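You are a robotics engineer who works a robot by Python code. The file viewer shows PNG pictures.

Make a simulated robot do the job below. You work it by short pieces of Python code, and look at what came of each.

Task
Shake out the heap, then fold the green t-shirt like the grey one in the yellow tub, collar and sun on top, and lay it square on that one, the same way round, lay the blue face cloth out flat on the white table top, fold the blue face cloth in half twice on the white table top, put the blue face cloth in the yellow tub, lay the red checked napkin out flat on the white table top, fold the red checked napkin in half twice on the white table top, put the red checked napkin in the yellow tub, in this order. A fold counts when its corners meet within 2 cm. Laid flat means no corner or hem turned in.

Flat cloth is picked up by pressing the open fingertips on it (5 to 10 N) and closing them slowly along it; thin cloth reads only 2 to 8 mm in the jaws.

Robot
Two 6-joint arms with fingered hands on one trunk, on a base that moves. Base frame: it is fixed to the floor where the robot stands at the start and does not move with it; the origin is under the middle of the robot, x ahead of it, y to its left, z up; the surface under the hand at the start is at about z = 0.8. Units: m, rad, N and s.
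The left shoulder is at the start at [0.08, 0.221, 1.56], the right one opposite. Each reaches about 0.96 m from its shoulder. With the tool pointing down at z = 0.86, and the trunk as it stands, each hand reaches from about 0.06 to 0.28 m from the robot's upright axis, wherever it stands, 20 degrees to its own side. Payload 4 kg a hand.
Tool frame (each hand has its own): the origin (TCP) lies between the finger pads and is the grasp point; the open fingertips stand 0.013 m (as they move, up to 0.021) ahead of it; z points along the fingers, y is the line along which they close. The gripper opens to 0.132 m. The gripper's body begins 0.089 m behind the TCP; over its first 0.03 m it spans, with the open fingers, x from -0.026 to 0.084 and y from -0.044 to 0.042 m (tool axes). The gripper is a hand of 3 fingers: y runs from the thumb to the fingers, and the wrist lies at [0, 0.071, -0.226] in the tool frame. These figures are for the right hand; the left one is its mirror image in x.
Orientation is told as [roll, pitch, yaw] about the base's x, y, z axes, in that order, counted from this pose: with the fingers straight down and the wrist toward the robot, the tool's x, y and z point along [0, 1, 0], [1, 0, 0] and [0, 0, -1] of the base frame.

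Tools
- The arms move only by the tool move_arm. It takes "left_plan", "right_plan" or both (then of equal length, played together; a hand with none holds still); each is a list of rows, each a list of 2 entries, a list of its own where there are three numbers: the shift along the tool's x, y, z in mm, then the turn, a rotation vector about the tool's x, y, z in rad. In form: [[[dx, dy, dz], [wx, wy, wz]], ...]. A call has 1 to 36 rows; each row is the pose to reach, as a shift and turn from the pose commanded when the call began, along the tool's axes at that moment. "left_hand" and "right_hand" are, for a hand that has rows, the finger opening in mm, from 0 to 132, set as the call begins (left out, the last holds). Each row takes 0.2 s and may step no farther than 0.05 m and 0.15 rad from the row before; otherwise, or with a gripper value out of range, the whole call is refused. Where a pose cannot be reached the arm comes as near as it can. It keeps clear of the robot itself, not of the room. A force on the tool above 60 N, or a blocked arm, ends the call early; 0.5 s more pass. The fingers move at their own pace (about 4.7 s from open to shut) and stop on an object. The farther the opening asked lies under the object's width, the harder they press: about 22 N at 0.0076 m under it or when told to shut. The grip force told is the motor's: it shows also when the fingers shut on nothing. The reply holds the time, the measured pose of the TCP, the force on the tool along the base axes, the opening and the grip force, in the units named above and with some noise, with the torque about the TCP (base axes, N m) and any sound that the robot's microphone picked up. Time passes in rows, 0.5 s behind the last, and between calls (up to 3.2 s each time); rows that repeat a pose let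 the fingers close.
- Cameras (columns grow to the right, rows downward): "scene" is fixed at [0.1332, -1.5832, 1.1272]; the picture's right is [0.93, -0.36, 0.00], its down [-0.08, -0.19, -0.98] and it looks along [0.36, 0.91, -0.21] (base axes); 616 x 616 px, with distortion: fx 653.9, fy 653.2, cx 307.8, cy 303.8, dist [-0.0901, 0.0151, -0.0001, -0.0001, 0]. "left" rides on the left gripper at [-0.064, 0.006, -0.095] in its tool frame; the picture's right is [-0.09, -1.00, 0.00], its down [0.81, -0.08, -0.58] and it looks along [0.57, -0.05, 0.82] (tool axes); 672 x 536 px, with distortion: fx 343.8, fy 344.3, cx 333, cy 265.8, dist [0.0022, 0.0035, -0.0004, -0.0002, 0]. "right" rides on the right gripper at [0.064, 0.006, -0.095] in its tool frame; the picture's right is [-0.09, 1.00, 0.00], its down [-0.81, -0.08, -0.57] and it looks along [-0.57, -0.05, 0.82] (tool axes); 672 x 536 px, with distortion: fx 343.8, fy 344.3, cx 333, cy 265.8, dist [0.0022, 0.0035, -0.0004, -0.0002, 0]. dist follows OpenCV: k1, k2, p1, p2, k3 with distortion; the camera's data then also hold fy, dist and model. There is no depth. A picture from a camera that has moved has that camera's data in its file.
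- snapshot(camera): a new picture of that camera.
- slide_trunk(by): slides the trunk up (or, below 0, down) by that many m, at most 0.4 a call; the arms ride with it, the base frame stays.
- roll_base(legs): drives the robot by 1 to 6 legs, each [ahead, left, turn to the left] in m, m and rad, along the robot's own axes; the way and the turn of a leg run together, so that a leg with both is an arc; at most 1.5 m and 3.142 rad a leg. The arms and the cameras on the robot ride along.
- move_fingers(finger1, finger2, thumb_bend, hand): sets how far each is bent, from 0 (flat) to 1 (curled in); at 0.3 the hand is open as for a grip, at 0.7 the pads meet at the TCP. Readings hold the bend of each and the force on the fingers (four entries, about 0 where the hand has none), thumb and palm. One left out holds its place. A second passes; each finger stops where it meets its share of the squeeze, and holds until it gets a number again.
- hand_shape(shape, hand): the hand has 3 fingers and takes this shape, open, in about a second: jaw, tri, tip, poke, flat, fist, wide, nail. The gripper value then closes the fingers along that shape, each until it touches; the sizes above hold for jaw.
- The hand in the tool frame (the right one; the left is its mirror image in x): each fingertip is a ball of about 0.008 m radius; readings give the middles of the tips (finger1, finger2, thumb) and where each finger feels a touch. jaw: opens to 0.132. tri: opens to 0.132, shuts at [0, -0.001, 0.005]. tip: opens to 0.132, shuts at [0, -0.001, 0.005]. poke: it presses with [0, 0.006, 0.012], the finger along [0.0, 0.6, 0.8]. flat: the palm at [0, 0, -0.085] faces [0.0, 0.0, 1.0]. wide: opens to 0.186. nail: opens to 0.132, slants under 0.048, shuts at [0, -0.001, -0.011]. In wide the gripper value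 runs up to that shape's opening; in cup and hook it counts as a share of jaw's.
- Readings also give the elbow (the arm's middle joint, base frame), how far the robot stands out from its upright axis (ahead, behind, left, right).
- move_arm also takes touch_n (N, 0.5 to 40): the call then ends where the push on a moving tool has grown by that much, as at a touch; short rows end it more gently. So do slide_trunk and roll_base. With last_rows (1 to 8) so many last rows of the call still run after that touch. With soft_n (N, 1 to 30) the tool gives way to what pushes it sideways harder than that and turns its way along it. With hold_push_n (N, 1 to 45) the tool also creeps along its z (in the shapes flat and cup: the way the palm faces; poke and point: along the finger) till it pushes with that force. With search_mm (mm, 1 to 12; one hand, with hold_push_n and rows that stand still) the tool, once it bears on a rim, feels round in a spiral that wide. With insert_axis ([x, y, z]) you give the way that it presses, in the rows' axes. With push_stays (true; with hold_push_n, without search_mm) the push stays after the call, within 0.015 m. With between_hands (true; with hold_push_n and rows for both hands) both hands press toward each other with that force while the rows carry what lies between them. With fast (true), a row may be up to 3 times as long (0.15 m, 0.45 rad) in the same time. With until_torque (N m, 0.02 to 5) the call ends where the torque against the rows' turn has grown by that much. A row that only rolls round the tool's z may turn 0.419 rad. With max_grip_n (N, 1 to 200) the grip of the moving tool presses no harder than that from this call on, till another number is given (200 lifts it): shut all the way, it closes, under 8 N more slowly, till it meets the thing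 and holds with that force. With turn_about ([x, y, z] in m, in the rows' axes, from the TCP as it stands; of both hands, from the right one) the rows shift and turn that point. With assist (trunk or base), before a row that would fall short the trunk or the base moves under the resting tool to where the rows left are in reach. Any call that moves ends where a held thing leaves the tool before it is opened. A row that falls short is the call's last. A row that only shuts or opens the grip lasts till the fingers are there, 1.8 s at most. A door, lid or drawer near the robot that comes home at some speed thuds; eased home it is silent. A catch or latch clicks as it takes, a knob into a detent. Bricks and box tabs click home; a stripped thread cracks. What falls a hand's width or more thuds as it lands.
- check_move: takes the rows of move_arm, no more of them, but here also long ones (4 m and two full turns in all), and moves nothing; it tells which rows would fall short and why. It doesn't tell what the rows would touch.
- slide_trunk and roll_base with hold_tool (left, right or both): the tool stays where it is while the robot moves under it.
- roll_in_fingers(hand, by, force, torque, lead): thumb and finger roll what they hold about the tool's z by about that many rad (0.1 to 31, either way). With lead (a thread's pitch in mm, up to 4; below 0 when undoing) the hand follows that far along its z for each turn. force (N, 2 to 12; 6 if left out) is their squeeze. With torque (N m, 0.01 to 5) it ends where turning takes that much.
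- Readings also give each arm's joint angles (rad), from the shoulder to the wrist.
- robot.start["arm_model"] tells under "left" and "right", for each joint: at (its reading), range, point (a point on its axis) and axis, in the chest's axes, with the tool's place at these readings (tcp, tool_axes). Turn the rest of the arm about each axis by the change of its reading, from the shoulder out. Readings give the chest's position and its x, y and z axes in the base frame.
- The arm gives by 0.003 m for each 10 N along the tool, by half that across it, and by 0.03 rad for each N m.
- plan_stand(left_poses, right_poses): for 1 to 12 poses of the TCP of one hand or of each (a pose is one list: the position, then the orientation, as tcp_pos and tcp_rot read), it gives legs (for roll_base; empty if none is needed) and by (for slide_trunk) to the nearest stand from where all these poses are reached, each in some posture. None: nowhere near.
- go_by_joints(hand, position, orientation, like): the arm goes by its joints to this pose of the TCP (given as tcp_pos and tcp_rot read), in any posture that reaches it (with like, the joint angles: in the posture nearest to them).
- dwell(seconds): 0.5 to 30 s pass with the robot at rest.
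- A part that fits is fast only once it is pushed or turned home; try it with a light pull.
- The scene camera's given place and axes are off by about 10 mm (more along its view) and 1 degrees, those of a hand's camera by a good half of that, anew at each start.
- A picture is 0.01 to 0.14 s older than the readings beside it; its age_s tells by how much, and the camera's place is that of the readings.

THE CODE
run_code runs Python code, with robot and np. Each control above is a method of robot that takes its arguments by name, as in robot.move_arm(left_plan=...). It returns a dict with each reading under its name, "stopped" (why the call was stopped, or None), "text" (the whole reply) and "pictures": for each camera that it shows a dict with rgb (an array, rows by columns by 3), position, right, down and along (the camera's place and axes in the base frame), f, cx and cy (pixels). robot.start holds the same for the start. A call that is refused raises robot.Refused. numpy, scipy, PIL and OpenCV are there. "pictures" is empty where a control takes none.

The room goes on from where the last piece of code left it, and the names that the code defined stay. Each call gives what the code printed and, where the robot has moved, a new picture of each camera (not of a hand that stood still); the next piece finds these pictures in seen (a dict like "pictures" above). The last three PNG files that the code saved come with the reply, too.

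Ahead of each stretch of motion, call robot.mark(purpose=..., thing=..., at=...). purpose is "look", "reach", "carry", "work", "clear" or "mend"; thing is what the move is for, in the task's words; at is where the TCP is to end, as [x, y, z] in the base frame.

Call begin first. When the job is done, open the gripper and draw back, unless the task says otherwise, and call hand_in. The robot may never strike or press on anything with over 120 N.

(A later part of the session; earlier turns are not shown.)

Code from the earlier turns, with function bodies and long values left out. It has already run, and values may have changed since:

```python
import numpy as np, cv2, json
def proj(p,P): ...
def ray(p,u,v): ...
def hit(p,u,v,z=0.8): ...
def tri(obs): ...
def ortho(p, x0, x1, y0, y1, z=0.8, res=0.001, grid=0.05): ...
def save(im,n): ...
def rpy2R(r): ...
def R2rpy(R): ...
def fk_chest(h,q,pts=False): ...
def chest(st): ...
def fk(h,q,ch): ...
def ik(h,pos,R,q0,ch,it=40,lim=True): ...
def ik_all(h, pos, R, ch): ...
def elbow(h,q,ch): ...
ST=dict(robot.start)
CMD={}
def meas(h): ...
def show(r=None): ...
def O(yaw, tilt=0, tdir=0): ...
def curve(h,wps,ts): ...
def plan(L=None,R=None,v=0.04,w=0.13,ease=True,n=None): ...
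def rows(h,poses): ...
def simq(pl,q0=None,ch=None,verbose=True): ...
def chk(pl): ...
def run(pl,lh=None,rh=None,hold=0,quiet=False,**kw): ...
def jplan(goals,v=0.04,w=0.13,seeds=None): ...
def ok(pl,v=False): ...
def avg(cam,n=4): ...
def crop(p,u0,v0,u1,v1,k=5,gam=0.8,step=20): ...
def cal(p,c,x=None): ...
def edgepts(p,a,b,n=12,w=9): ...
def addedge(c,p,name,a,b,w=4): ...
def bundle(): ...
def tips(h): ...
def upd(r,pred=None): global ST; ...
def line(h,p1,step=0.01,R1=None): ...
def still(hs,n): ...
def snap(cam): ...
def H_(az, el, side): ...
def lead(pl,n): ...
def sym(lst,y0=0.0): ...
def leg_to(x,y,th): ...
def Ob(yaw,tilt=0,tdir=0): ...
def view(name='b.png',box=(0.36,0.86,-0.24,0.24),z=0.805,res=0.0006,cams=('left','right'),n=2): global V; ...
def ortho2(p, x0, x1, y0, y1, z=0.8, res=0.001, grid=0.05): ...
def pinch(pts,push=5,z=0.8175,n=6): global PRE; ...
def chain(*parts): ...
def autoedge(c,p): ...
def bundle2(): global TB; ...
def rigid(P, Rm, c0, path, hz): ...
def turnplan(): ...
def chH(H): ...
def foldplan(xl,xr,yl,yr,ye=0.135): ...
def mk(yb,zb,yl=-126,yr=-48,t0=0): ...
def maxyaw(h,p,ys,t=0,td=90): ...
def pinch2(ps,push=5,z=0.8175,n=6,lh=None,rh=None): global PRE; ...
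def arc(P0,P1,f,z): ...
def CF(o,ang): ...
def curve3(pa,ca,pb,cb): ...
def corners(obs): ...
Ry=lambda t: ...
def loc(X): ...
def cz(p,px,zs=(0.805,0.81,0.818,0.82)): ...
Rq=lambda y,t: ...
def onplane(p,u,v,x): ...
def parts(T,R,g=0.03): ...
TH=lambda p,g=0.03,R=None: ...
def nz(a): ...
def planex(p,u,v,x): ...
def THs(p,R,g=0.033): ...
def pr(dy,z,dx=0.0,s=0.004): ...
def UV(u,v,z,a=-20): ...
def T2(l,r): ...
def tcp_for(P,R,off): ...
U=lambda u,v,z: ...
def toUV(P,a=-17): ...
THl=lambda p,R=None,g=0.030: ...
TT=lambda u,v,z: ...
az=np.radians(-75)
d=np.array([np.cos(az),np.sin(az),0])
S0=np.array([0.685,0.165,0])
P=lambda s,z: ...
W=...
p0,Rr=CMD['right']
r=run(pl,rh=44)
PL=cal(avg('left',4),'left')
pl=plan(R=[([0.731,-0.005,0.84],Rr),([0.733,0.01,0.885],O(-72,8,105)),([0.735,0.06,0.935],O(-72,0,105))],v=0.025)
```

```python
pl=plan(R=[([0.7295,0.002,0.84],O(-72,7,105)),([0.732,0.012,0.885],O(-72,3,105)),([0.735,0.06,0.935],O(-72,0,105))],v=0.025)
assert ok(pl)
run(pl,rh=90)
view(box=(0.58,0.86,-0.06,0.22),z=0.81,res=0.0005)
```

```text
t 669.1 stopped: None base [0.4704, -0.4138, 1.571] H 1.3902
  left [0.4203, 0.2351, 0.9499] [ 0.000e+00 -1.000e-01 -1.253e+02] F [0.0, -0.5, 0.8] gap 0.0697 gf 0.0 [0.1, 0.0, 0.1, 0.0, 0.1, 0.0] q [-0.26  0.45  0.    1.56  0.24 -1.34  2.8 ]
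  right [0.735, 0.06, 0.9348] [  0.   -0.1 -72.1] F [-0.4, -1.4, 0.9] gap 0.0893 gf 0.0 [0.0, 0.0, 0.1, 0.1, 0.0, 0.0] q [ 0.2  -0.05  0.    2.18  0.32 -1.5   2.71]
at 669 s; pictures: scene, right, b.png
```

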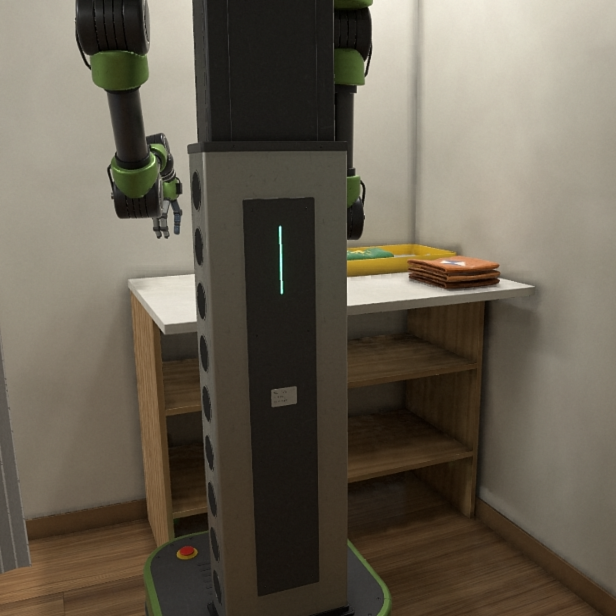

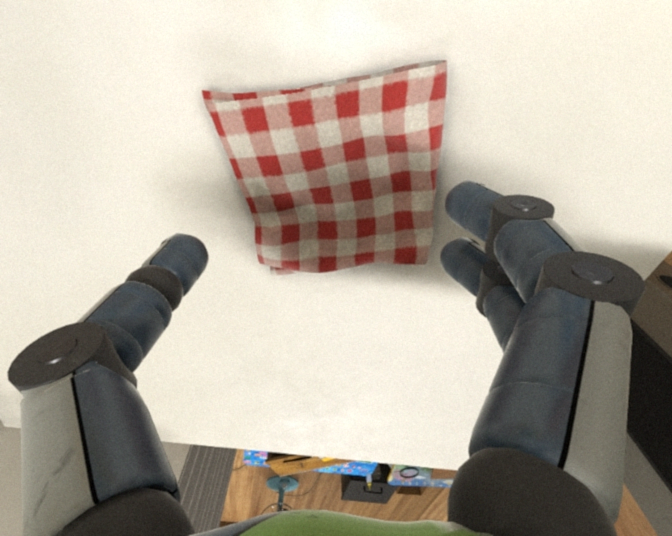

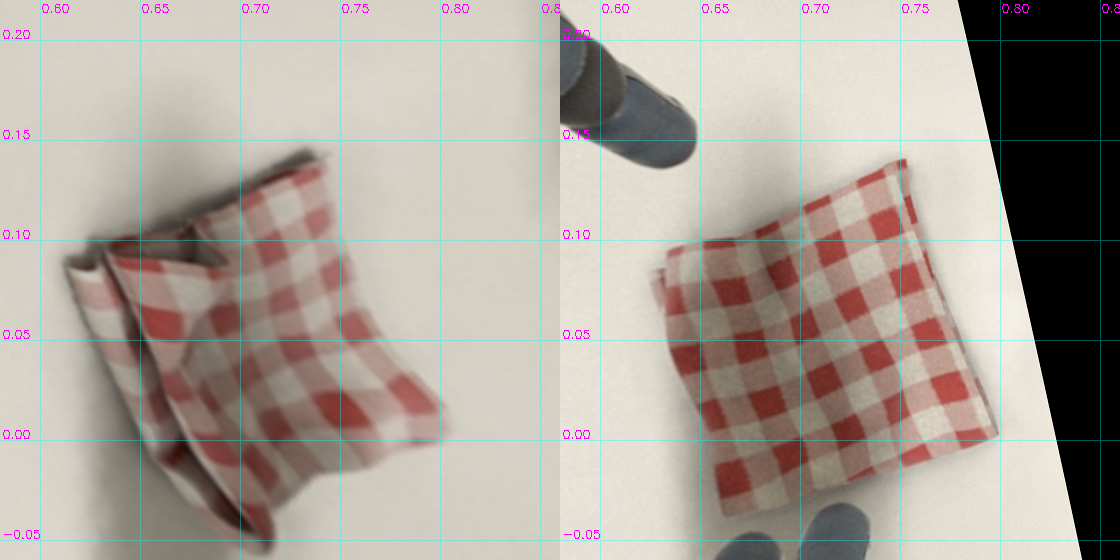

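```python
PR=cal(avg('right',8),'right');PL=cal(avg('left',10),'left')
save(crop(PR,190,50,460,130,4),'a.png');save(crop(PL,290,360,420,450,8,0.6),'b.png')
print(T2((305,376),(271,272)),T2((318,383),(258,263)),T2((401,419),(203,90)))
```

```text
(array([0.6226, 0.0837, 0.8059]), np.float64(1.5)) (array([0.6334, 0.0944, 0.8115]), np.float64(2.2)) (array([0.7513, 0.1412, 0.8036]), np.float64(1.6))
at 669 s; pictures: a.png, b.png
```

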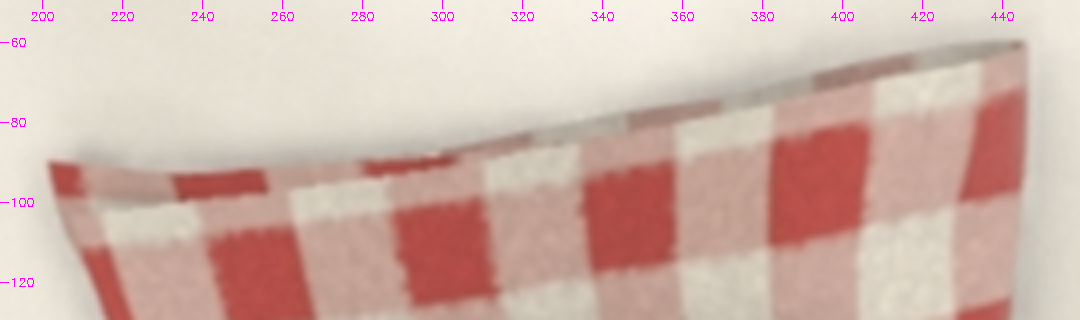

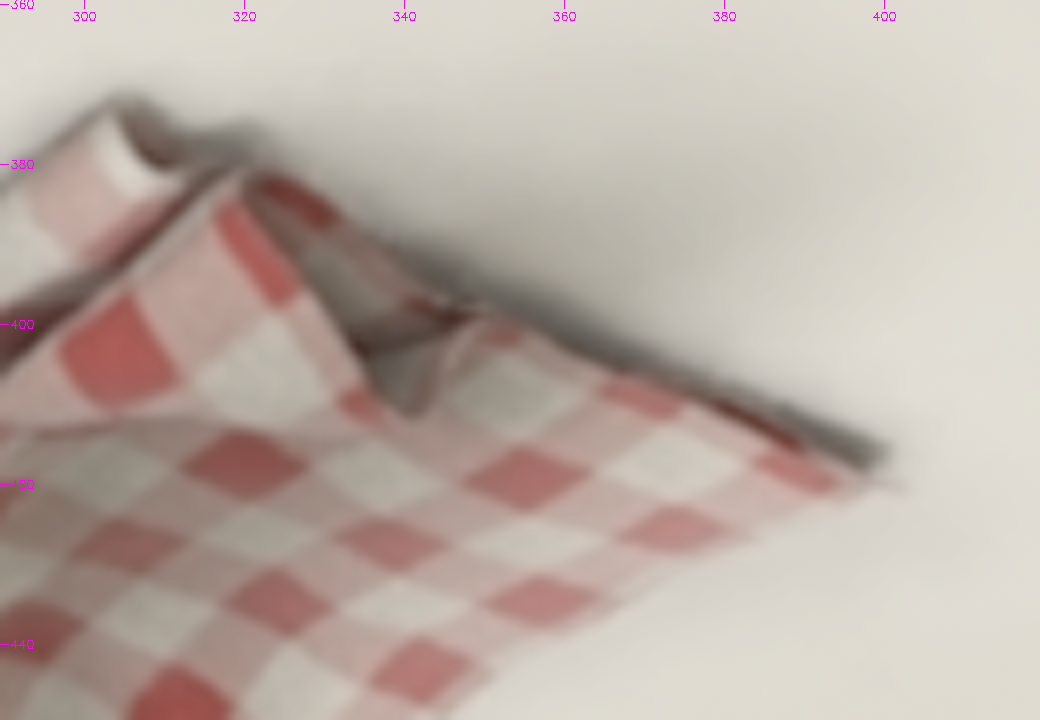

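```python
for az,t,T in [(-140,55,[0.752,0.15,0.845]),(-150,55,[0.752,0.145,0.845]),(-160,55,[0.755,0.135,0.845]),(-140,45,[0.76,0.16,0.835])]:
    Rl=O(az+90,t,az);T=np.array(T)
    pl=plan(R=[((CMD['right'][0]+T)/2+np.array([0,0,0.015]),O((az+90-72)/2,t/2,az)),(T,Rl)],v=0.025,w=0.13)
    print(az,t,ok(pl,True),parts(T,Rl,0.09),(T+Rl@np.array([0.064,0.006,-0.095])).round(3))
```

```text
right 10 rows err 0.0118 0.009 elbow z 1.01 jump 0.40 qmin [ 0.22 -0.01  0.    0.37  0.37 -1.72  2.2 ] qmax [ 0.43  0.79  0.    2.13  1.02 -1.53  2.7 ]
right hand would fall short: row 10 (row 10: the arm is stretched; short by 0.004 m and 0.017 rad; the last pose is in reach with the trunk moved by -0.15 m; with assist the robot looks for a place from which the rows are in reach)
right fingertips at the last pose, as now bent (base frame): [[0.788, 0.111, 0.834], [0.778, 0.102, 0.853], [0.715, 0.189, 0.844]]
right 10 rows err 0.0118 0.009 elbow z 1.01 jump 0.40 qmin [ 0.22 -0.01  0.    0.37  0.37 -1.72  2.2 ] qmax [ 0.43  0.79  0.    2.13  1.02 -1.53  2.7 ]
-140 55 False {'thumb': array([0.715, 0.189, 0.843]), 'f1': array([0.788, 0.111, 0.832]), 'f2': array([0.778, 0.102, 0.852]), 'tknuck': array([0.734, 0.233, 0.873]), 'cam': array([0.856, 0.229, 0.834]), 'wrist': array([0.939, 0.215, 0.975])} [0.844 0.219 0.847]
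right 10 rows err 0.0002 0.000 elbow z 1.01 jump 0.26 qmin [ 0.23 -0.02  0.    0.62  0.37 -1.65  2.36] qmax [ 0.47  0.64  0.    2.13  1.08 -1.52  2.71]
-150 55 True {'thumb': array([0.722, 0.19 , 0.843]), 'f1': array([0.781, 0.1  , 0.832]), 'f2': array([0.769, 0.094, 0.852]), 'tknuck': array([0.749, 0.23 , 0.873]), 'cam': array([0.868, 0.205, 0.834]), 'wrist': array([0.948, 0.176, 0.975])} [0.854 0.197 0.847]
right 9 rows err 0.0001 0.000 elbow z 1.01 jump 0.22 qmin [ 0.23 -0.02  0.    0.92  0.37 -1.59  2.53] qmax [ 0.52  0.47  0.    2.13  1.11 -1.51  2.72]
-160 55 True {'thumb': array([0.733, 0.185, 0.843]), 'f1': array([0.776, 0.086, 0.832]), 'f2': array([0.763, 0.081, 0.852]), 'tknuck': array([0.766, 0.219, 0.873]), 'cam': array([0.879, 0.174, 0.834]), 'wrist': array([0.953, 0.132, 0.975])} [0.865 0.169 0.847]
right 9 rows err 0.0001 0.000 elbow z 1.01 jump 0.30 qmin [ 0.22 -0.01  0.    0.54  0.37 -1.67  2.18] qmax [ 0.41  0.72  0.    2.12  0.95 -1.52  2.7 ]
-140 45 True {'thumb': array([0.723, 0.2  , 0.832]), 'f1': array([0.798, 0.123, 0.823]), 'f2': array([0.785, 0.112, 0.84 ]), 'tknuck': array([0.738, 0.239, 0.869]), 'cam': array([0.864, 0.239, 0.846]), 'wrist': array([0.928, 0.208, 0.995])} [0.85  0.228 0.857]
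at 669 s; pictures: scene
```

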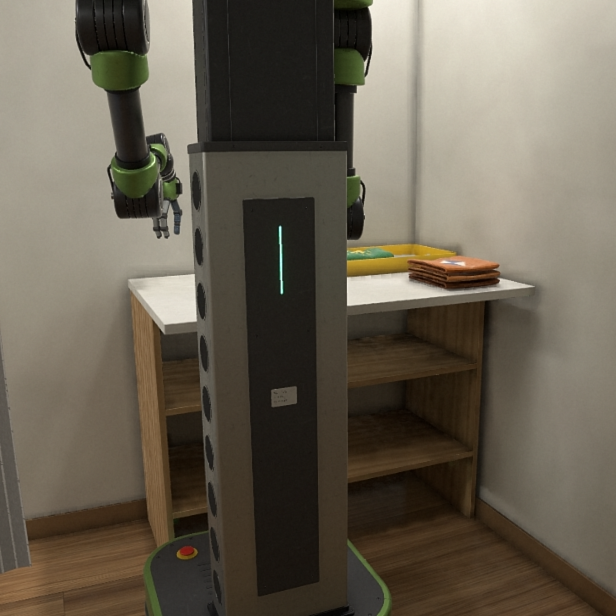

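```python
az,t,T=-147,53,np.array([0.742,0.143,0.846]);Rl=O(az+90,t,az)
robot.mark(purpose='look',thing='red checked napkin',at=list(map(float,T)))
pl=plan(R=[((CMD['right'][0]+T)/2+np.array([0,0,0.015]),O((az+90-72)/2,t/2,az)),(T,Rl)],v=0.025,w=0.13)
assert ok(pl,True)
run(pl,hold=1)
PR2=cal(avg('right',8),'right')
print(proj(PR2,np.array([0.7513,0.1412,0.8036])))
save(crop(PR2,170,110,510,260,4,0.7),'a.png')
```

```text
right 9 rows err 0.0002 0.000 elbow z 1.01 jump 0.27 qmin [ 0.23 -0.01  0.    0.69  0.37 -1.67  2.37] qmax [ 0.44  0.62  0.    2.13  1.06 -1.52  2.7 ]
t 672.3 stopped: None base [0.4704, -0.4138, 1.571] H 1.3902
  left [0.4207, 0.235, 0.95] [ 0.000e+00 -1.000e-01 -1.253e+02] F [0.0, -0.2, 0.1] gap 0.0697 gf 0.2 [0.1, 0.0, 0.0, 0.0, 0.0, 0.0] q [-0.26  0.45  0.    1.56  0.24 -1.34  2.8 ]
  right [0.7424, 0.1433, 0.847] [-52.9   0.  -57.1] F [-1.4, 1.5, -0.4] gap 0.0893 gf 0.1 [0.0, 0.0, 0.1, 0.1, 0.0, 0.1] q [ 0.44  0.58  0.    0.76  1.06 -1.64  2.39]
[330.68543849 125.20414836]
at 672 s; pictures: scene, right, a.png
```

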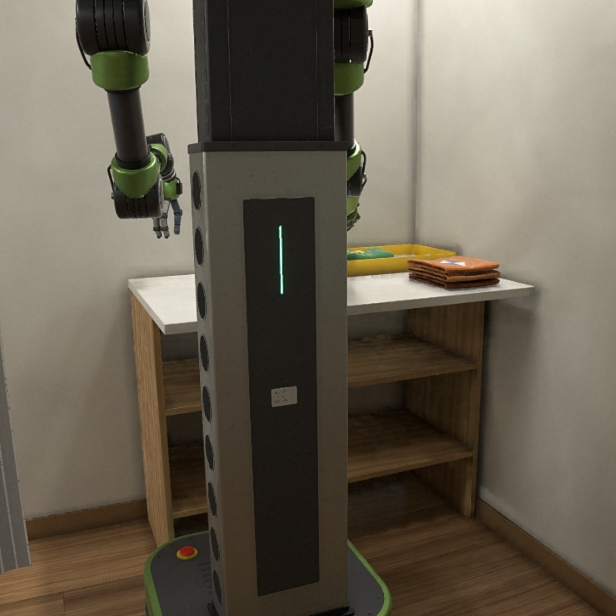

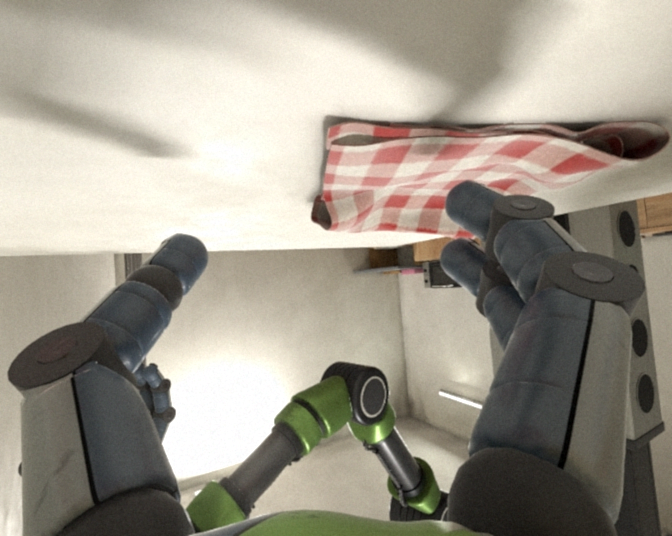

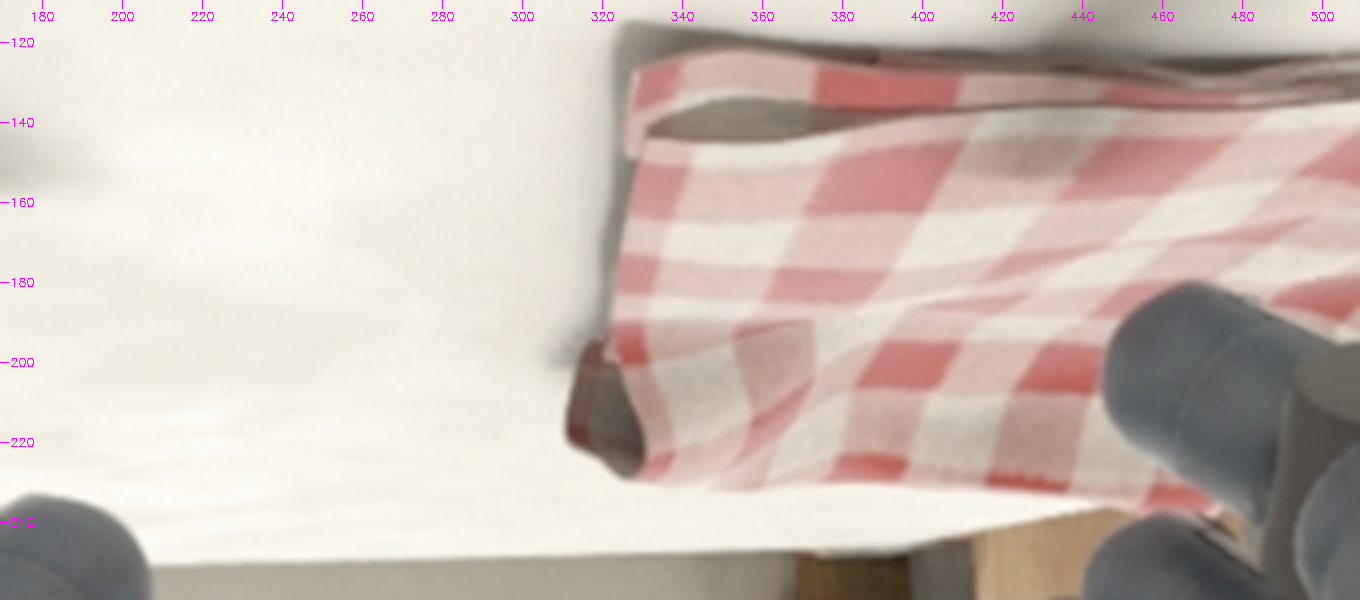

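```python
PR2=cal(avg('right',20),'right')
im=crop(PR2,315,108,475,150,8,0.5);im2=crop(PR2,460,108,672,170,6,0.5)
save(im,'a.png');save(im2,'b.png')
for px in [(389,125),(360,121),(345,119),(328,128),(332,143)]: print(px,hit(PR2,*px,0.802).round(4))
```

```text
(389, 125) [0.7561 0.1187 0.802 ]
(360, 121) [0.7549 0.131  0.802 ]
(345, 119) [0.7543 0.1369 0.802 ]
(328, 128) [0.7459 0.1392 0.802 ]
(332, 143) [0.7342 0.1309 0.802 ]
at 672 s; pictures: a.png, b.png
```

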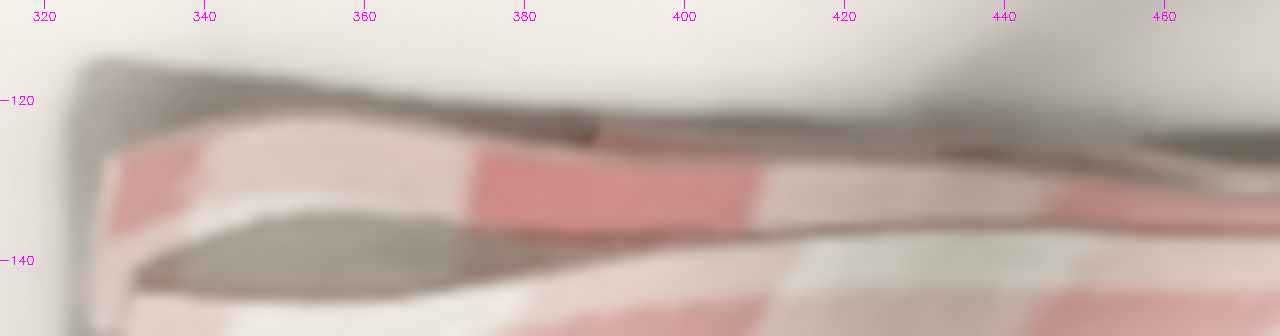

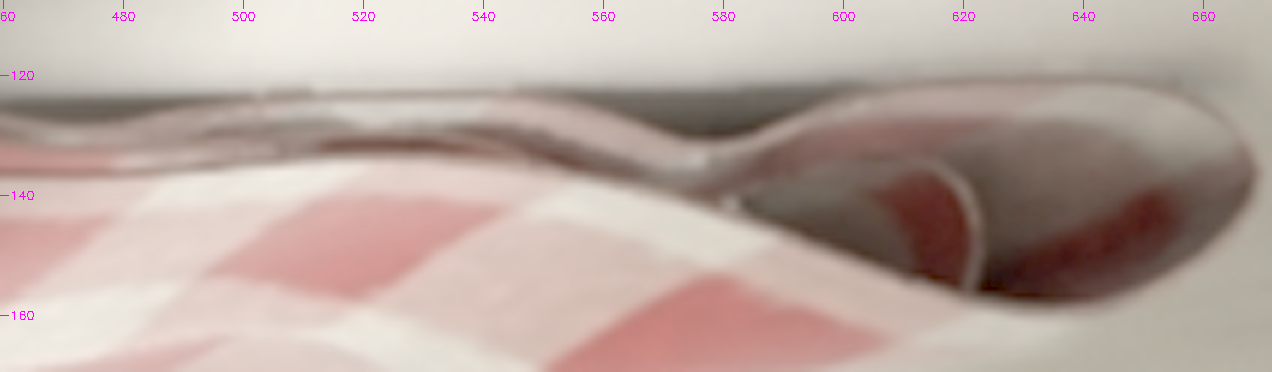

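```python
T=np.array([0.731,-0.003,0.875]);Rs=O(105,5,105)
robot.mark(purpose='mend',thing='red checked napkin',at=[0.731,-0.003,0.818])
pl=plan(R=[([0.74,0.11,0.895],O(-30,25,-147)),([0.735,0.05,0.91],O(35,3,-147)),(T,Rs)],v=0.03,w=0.145)
assert ok(pl,True)
run(pl,rh=32)
view(box=(0.60,0.86,-0.08,0.18),z=0.815,res=0.0005)
```

```text
right 23 rows err 0.2133 0.905 elbow z 1.02 jump 0.27 qmin [ 0.03  0.04  0.    0.81 -0.35 -2.01 -0.55] qmax [ 0.44  0.57  0.    2.1   1.05 -1.66  2.37]
right hand would fall short: row 8, 9, 10, 11, 12, 13, 14, 15, 16, 17, 18, 19, 20, 21, 22, 23 (row 8: joint 5 at its end (1 is at the shoulder); short by 0.006 m and 0.087 rad; no clear posture reaches the last pose from here; it does with the base 0.071 m ahead and 0.071 to the left and the trunk moved by 0.15; it does with the tool turned by [0.506, 0.14, 0.0] rad about the base axes; with assist the robot looks for a place from which the rows are in reach)
right fingertips at the last pose, as now bent (base frame): [[0.706, 0.045, 0.874], [0.729, 0.051, 0.875], [0.745, -0.055, 0.866]]
right 23 rows err 0.2133 0.905 elbow z 1.02 jump 0.27 qmin [ 0.03  0.04  0.    0.81 -0.35 -2.01 -0.55] qmax [ 0.44  0.57  0.    2.1   1.05 -1.66  2.37]
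Traceback (most recent call last):
  File "code283", line 4, in <module>
    assert ok(pl,True)
           ~~^^^^^^^^^
AssertionError
at 672 s; pictures: scene
```

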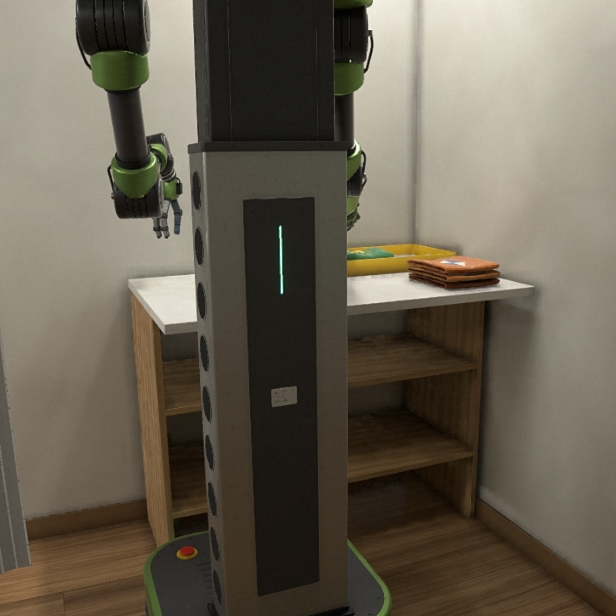

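```python
print(chest(ST))
q0=np.array([0.1,0.2,0,1.7,0.0,-1.9,0.0])
for dH in (0,0.05,0.1,0.15):
    for z in (0.818,0.90,0.96):
        out=None
        for t in range(0,60,3):
            q,ep,er=ik('right',np.array([0.731,-0.003,z-dH]),O(105,t,105),q0,chest(ST),it=150)
            if ep<0.001 and er<0.004 and q[5]>-1.99: out=(t,np.round(q,2));break
        print(dH,z,out)
```

```text
(array([ 0.4704, -0.4074,  1.3902]), array([[-1.9e-03, -1.0e+00,  9.0e-04],
       [ 1.0e+00, -1.9e-03,  3.1e-03],
       [-3.1e-03,  9.0e-04,  1.0e+00]]))
0 0.818 (27, array([ 0.17, -0.22,  0.  ,  2.01, -0.1 , -1.99, -0.46]))
0 0.9 (39, array([ 0.25, -0.3 ,  0.  ,  2.28, -0.01, -1.99, -0.51]))
0 0.96 (48, array([ 0.32, -0.34,  0.  ,  2.44,  0.08, -1.98, -0.54]))
0.05 0.818 (21, array([ 0.14, -0.17,  0.  ,  1.82, -0.14, -1.96, -0.43]))
0.05 0.9 (33, array([ 0.21, -0.27,  0.  ,  2.13, -0.06, -1.96, -0.49]))
0.05 0.96 (42, array([ 0.27, -0.33,  0.  ,  2.31,  0.02, -1.95, -0.53]))
0.1 0.818 (12, array([ 0.1 , -0.06,  0.  ,  1.57, -0.18, -1.96, -0.39]))
0.1 0.9 (27, array([ 0.17, -0.23,  0.  ,  1.96, -0.1 , -1.94, -0.46]))
0.1 0.96 (36, array([ 0.23, -0.3 ,  0.  ,  2.17, -0.04, -1.93, -0.5 ]))
0.15 0.818 (0, array([ 0.06,  0.11,  0.  ,  1.19, -0.22, -1.96, -0.33]))
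0.15 0.9 (18, array([ 0.13, -0.14,  0.  ,  1.74, -0.15, -1.96, -0.42]))
0.15 0.96 (27, array([ 0.17, -0.23,  0.  ,  1.99, -0.1 , -1.96, -0.46]))
at 672 s; pictures: none, as the robot has not moved
```

```python
robot.mark(purpose='mend',thing='red checked napkin',at=[0.731,-0.003,0.818])
r=robot.slide_trunk(by=0.16);upd(r);show()
T=np.array([0.731,-0.005,0.865]);Rs=O(105,12,105)
pl=plan(R=[([0.74,0.10,0.965],O(-30,22,-147)),([0.735,0.035,0.90],O(35,5,70)),(T,Rs)],v=0.03,w=0.145)
print(ok(pl,True))
```

```text
t 674.8 stopped: None base [0.4704, -0.4138, 1.571] H 1.5506
  left [0.4207, 0.2352, 1.109] [ 0.000e+00 -1.000e-01 -1.253e+02] F [0.2, 0.4, 0.4] gap 0.0697 gf 0.1 [0.1, 0.1, 0.0, 0.1, 0.0, 0.0] q [-0.26  0.44  0.    1.56  0.24 -1.34  2.8 ]
  right [0.7417, 0.143, 1.0067] [-52.9   0.  -57.1] F [-1.9, 1.3, -0.9] gap 0.0893 gf 0.0 [0.0, 0.0, 0.1, 0.1, 0.1, 0.0] q [ 0.44  0.58  0.    0.76  1.06 -1.64  2.39]
right 24 rows err 0.0055 0.023 elbow z 1.17 jump 0.14 qmin [ 0.1  -0.06  0.    0.78 -0.18 -2.01 -0.38] qmax [ 0.43  0.58  0.    1.53  1.04 -1.64  2.35]
right hand would fall short: row 17, 18, 19, 20 (row 17: joint 5 at its end (1 is at the shoulder); short by 0.004 m and 0.087 rad; another posture of the arm reaches the last pose; with assist the robot looks for a place from which the rows are in reach)
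right fingertips at the last pose, as now bent (base frame): [[0.706, 0.043, 0.871], [0.73, 0.05, 0.871], [0.745, -0.055, 0.85]]
right 24 rows err 0.0055 0.023 elbow z 1.17 jump 0.14 qmin [ 0.1  -0.06  0.    0.78 -0.18 -2.01 -0.38] qmax [ 0.43  0.58  0.    1.53  1.04 -1.64  2.35]
False
at 675 s; pictures: scene, right, left
```

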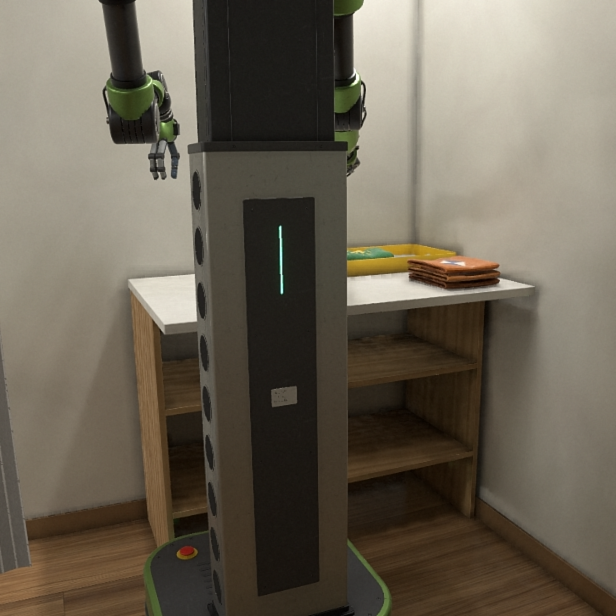

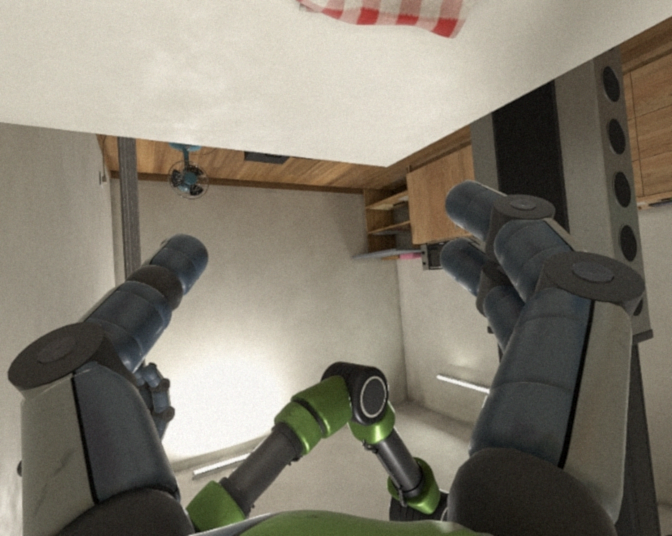

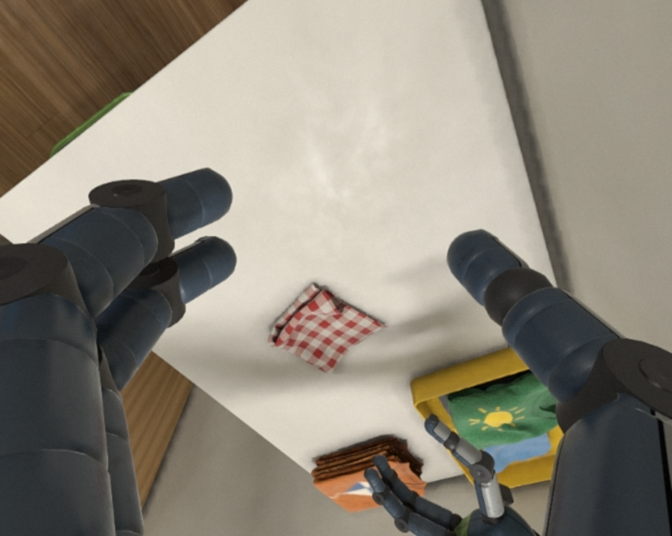

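```python
T=np.array([0.731,-0.005,0.862]);Rs=O(105,13,105)
pl=plan(R=[([0.74,0.10,0.965],O(-30,22,-170)),([0.735,0.03,0.895],O(35,15,90)),(T,Rs)],v=0.03,w=0.145)
assert ok(pl,True)
run(pl,rh=32)
view(box=(0.60,0.86,-0.08,0.18),z=0.815,res=0.0005)
```

```text
right 25 rows err 0.0001 0.000 elbow z 1.17 jump 0.13 qmin [ 0.1  -0.07  0.    0.79 -0.17 -1.95 -0.38] qmax [ 0.44  0.57  0.    1.58  1.05 -1.64  2.35]
t 681.0 stopped: None base [0.4704, -0.4138, 1.571] H 1.5506
  left [0.4203, 0.2351, 1.11] [   0.     0.  -125.3] F [0.4, 0.5, 0.4] gap 0.0697 gf 0.1 [0.1, 0.0, 0.1, 0.0, 0.0, 0.0] q [-0.26  0.45  0.    1.55  0.24 -1.34  2.8 ]
  right [0.7316, -0.0046, 0.862] [-1.000e-01 -1.290e+01  1.051e+02] F [0.0, -0.7, 0.9] gap 0.032 gf 0.1 [0.0, 0.0, 0.0, 0.0, 0.0, 0.0] q [ 0.11 -0.08  0.    1.54 -0.18 -1.9  -0.39]
at 681 s; pictures: scene, right, b.png
```

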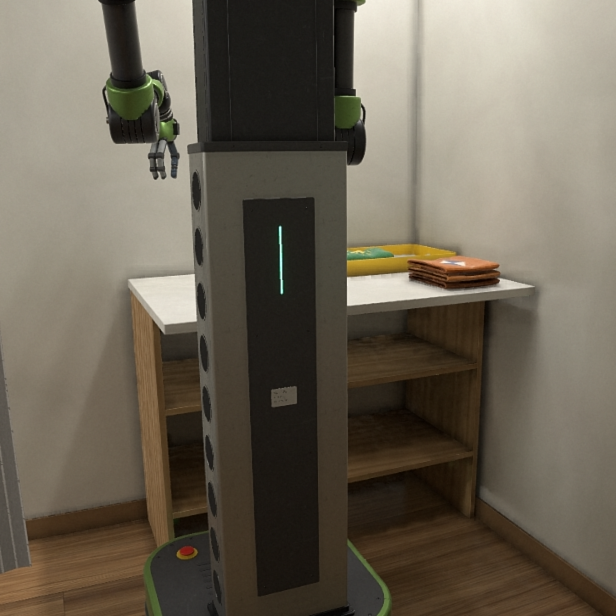

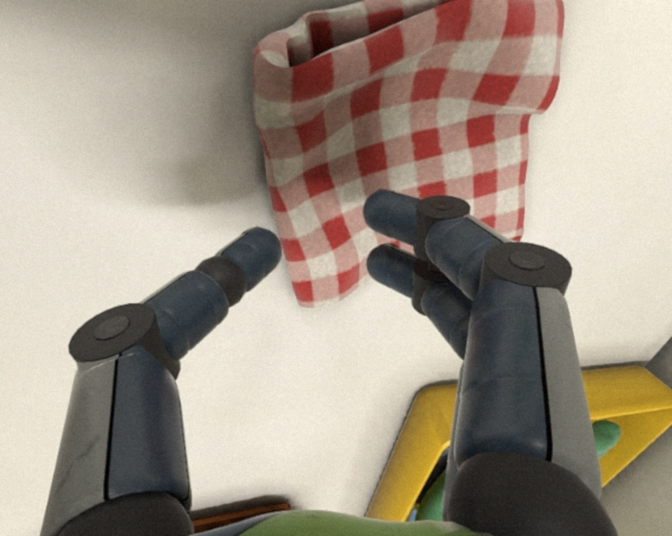

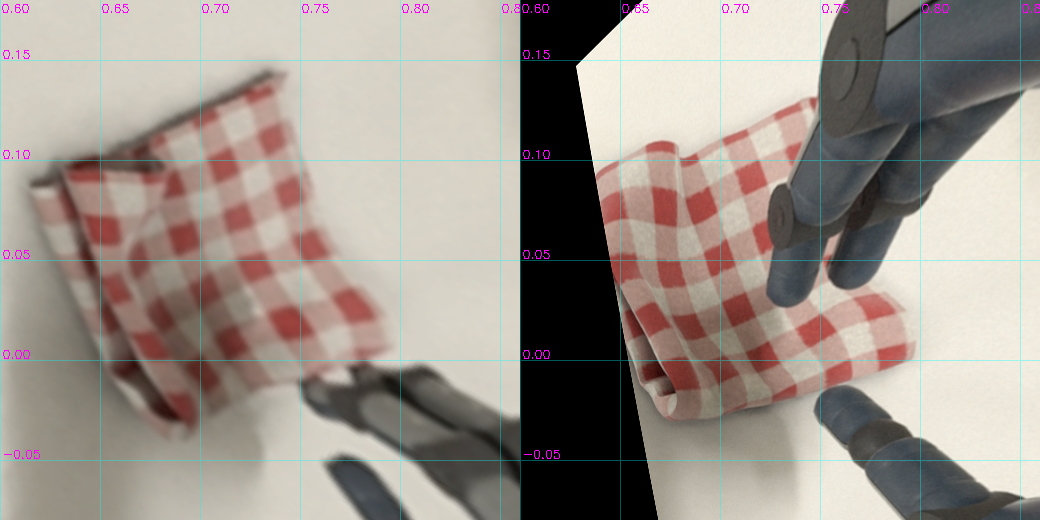

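```python
n=np.array([np.cos(np.radians(105)),np.sin(np.radians(105)),0])
T=np.array([0.7315,-0.007,0.818]);Rs=O(105,6,105)
pl=plan(R=[([0.732,-0.008,0.84],O(105,8,105)),(T,Rs)],v=0.014)
assert ok(pl,True)
run(pl,quiet=True)
run(still(['right'],2),hold_push_n=6)
a=snap('right');save(a['rgb'],'a.png')
p0=CMD['right'][0].copy()
Rs2=O(105,9,105)
pl={'right':[(p0+n*dx,Rs2) for dx in (0.002,0.005,0.008,0.011,0.014,0.015,0.015,0.015)]}
r=run(pl,rh=0,hold_push_n=7)
print(r['right_fingertips'])
```

```text
right 5 rows err 0.0001 0.000 elbow z 1.17 jump 0.08 qmin [ 0.08 -0.06  0.    1.26 -0.2  -1.9  -0.38] qmax [ 0.1   0.04  0.    1.49 -0.18 -1.86 -0.34]
t 683.0 stopped: None base [0.4704, -0.4138, 1.571] H 1.5507
  left [0.4203, 0.235, 1.1101] [   0.     0.  -125.3] F [0.0, 0.5, 0.3] gap 0.0697 gf 0.0 [0.1, 0.1, 0.0, 0.0, 0.0, 0.0] q [-0.26  0.45  0.    1.55  0.24 -1.34  2.8 ]
  right [0.7315, -0.0067, 0.8172] [  0.   -6.3 105.1] F [0.2, -1.2, 3.2] gap 0.032 gf 0.0 [0.0, 0.0, 0.1, 0.0, 1.8, 0.0] q [ 0.08  0.02  0.    1.28 -0.2  -1.86 -0.35]
t 685.3 stopped: None base [0.4704, -0.4137, 1.571] H 1.5506
  left [0.4202, 0.2351, 1.1101] [   0.     0.  -125.3] F [0.1, 0.4, 0.5] gap 0.0697 gf 0.1 [0.0, 0.0, 0.1, 0.1, 0.0, 0.1] q [-0.26  0.45  0.    1.55  0.24 -1.34  2.8 ]
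  right [0.7279, 0.009, 0.8165] [  0.   -9.  105.1] F [0.4, -1.0, 5.1] gap 0.0 gf 22.2 [0.1, 0.0, 0.0, 0.0, 0.1, 0.1] q [ 0.08  0.04  0.    1.27 -0.18 -1.82 -0.34]
[[0.0112, 0.0045, 0.0062], [-0.0119, 0.0031, 0.0051], [0.0007, -0.0084, 0.0039]]
at 685 s; pictures: scene, right, a.png
```

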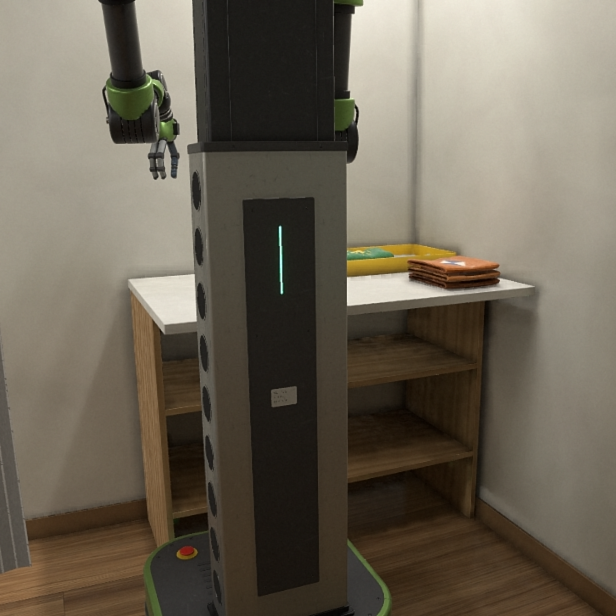

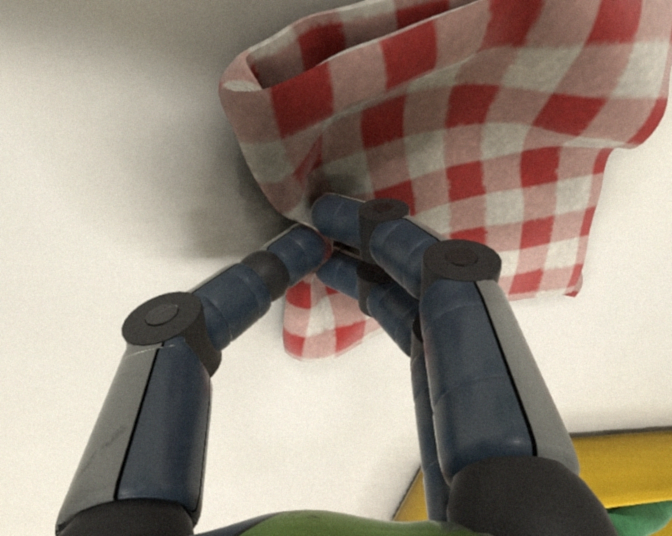

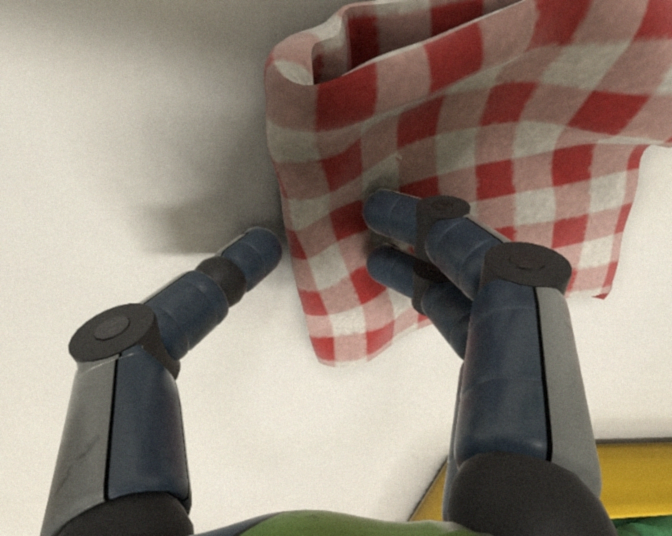

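```python
p0=CMD['right'][0].copy()
Rs=O(105,2,105)
pl=plan(R=[(p0+n*0.003+np.array([0,0,0.012]),O(105,5,105)),(p0+n*0.006+np.array([0,0,0.013]),Rs)],n=5,ease=False)
assert ok(pl,True)
run(pl,rh=34,quiet=True)
pl=plan(R=[(np.r_[(p0+n*0.006)[:2],0.818],Rs)],v=0.008)
assert ok(pl,True)
run(pl,quiet=True)
run(still(['right'],2),hold_push_n=6)
```

```text
right 5 rows err 0.0002 0.000 elbow z 1.18 jump 0.03 qmin [ 0.05  0.06  0.    1.16 -0.2  -1.94 -0.33] qmax [ 0.07  0.14  0.    1.25 -0.18 -1.85 -0.32]
right 3 rows err 0.0002 0.000 elbow z 1.18 jump 0.04 qmin [ 0.05  0.14  0.    1.11 -0.2  -1.92 -0.32] qmax [ 0.05  0.15  0.    1.15 -0.2  -1.9  -0.31]
t 688.6 stopped: None base [0.4704, -0.4138, 1.571] H 1.5506
  left [0.4203, 0.2351, 1.11] [   0.     0.  -125.3] F [-0.1, 0.5, 0.2] gap 0.0697 gf 0.1 [0.0, 0.1, 0.1, 0.0, 0.0, 0.1] q [-0.26  0.45  0.    1.56  0.24 -1.34  2.8 ]
  right [0.7268, 0.014, 0.8161] [-1.000e-01 -2.000e+00  1.051e+02] F [0.1, -1.0, 0.9] gap 0.0335 gf 0.0 [0.0, 0.1, 0.0, 0.1, 0.0, 0.1] q [ 0.05  0.14  0.    1.13 -0.2  -1.9  -0.31]
at 689 s; pictures: scene, right
```

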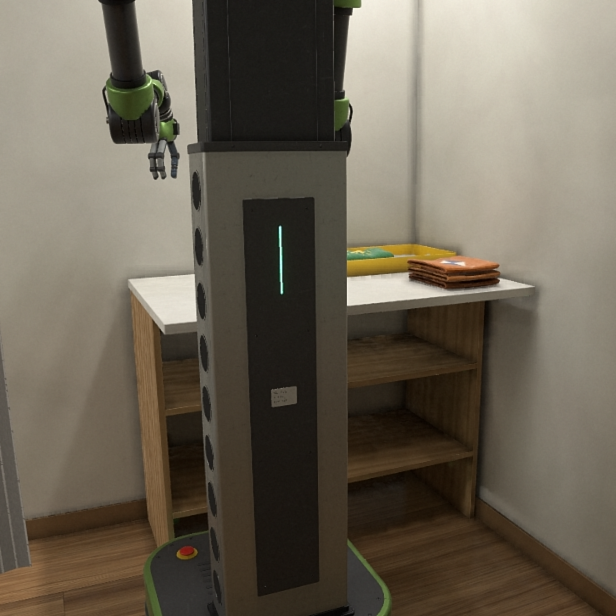

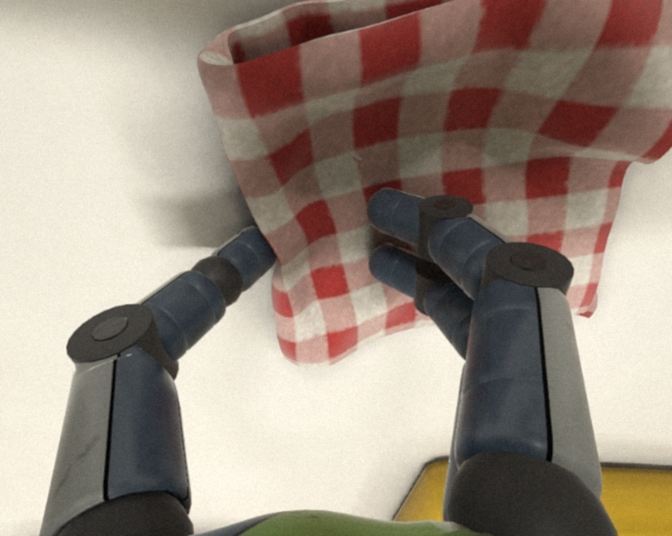

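```python
p0=CMD['right'][0].copy()
Rs2=O(105,5,105)
pl={'right':[(p0+n*dx,Rs2) for dx in (0.001,0.003,0.006,0.009,0.011,0.012,0.012,0.012)]}
r=run(pl,rh=0,hold_push_n=6)
print(r['right_fingertips'])
```

```text
t 690.8 stopped: None base [0.4704, -0.4138, 1.571] H 1.5506
  left [0.4203, 0.2349, 1.1102] [   0.     0.  -125.3] F [-0.1, 0.3, 0.9] gap 0.0697 gf 0.1 [0.0, 0.0, 0.0, 0.0, 0.0, 0.1] q [-0.26  0.45  0.    1.55  0.24 -1.34  2.8 ]
  right [0.7241, 0.026, 0.8169] [  0.   -4.9 104.7] F [0.9, -1.3, 5.8] gap 0.0 gf 21.7 [0.0, 0.0, 0.0, 0.0, 0.0, 0.1] q [ 0.05  0.14  0.    1.14 -0.18 -1.86 -0.3 ]
[[0.0123, 0.004, 0.0054], [-0.0121, 0.0054, 0.0068], [-0.0003, -0.0085, 0.0035]]
at 691 s; pictures: scene, right
```

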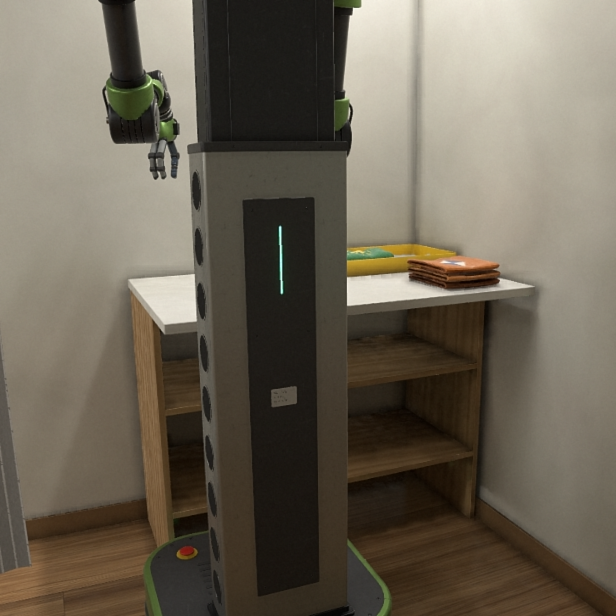

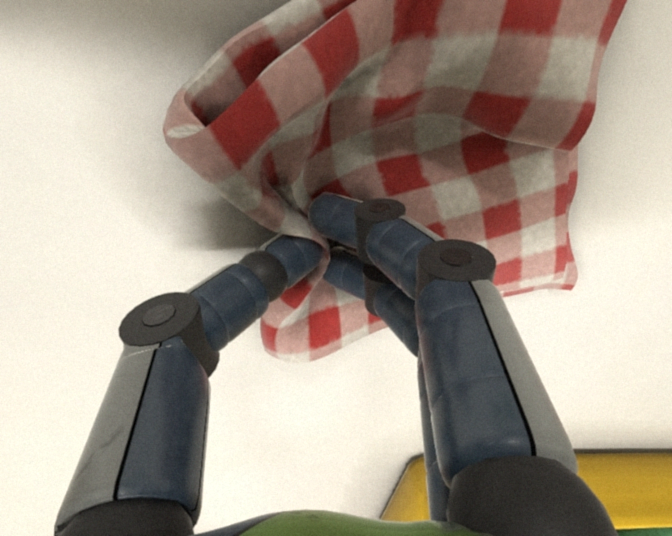

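```python
W=[([0.722,0.033,0.845],O(105,10,105)),([0.715,0.06,0.90],O(105,21,105)),([0.705,0.09,0.962],O(90,27,100)),([0.70,0.11,0.968],O(30,15,90)),([0.69,0.14,0.965],O(-45,0,90))]
pl=plan(R=W,v=0.022,w=0.14)
assert ok(pl,True)
r=run(pl,hold=2)
print(r['right_fingertips'])
PR=cal(avg('right',3),'right');PL=cal(avg('left',6),'left');c=proj(PL,np.array([0.69,0.14,0.885])).astype(int)
save(crop(PL,c[0]-70,c[1]-70,c[0]+70,c[1]+70,7,0.7),'b.png')
```

```text
right 27 rows err 0.0011 0.005 elbow z 1.18 jump 0.14 qmin [ 0.05  0.    0.    1.18 -0.18 -2.01 -0.35] qmax [ 0.17  0.13  0.    1.71  0.67 -1.27  2.19]
t 696.8 stopped: None base [0.4704, -0.4138, 1.571] H 1.5506
  left [0.4203, 0.2351, 1.11] [   0.     0.  -125.3] F [-0.1, 0.3, 0.6] gap 0.0697 gf 0.1 [0.1, 0.0, 0.0, 0.1, 0.1, 0.0] q [-0.26  0.45  0.    1.56  0.24 -1.34  2.8 ]
  right [0.6899, 0.1409, 0.9636] [  0.    0.3 -44.8] F [-0.2, -1.1, 0.9] gap 0.0 gf 22.5 [0.1, 0.0, 0.0, 0.0, 0.0, 0.0] q [ 0.12  0.11  0.    1.6   0.56 -1.27  2.18]
[[0.0123, 0.0031, 0.0057], [-0.0118, 0.0049, 0.0051], [0.0006, -0.0065, 0.003]]
at 698 s; pictures: scene, right, b.png
```

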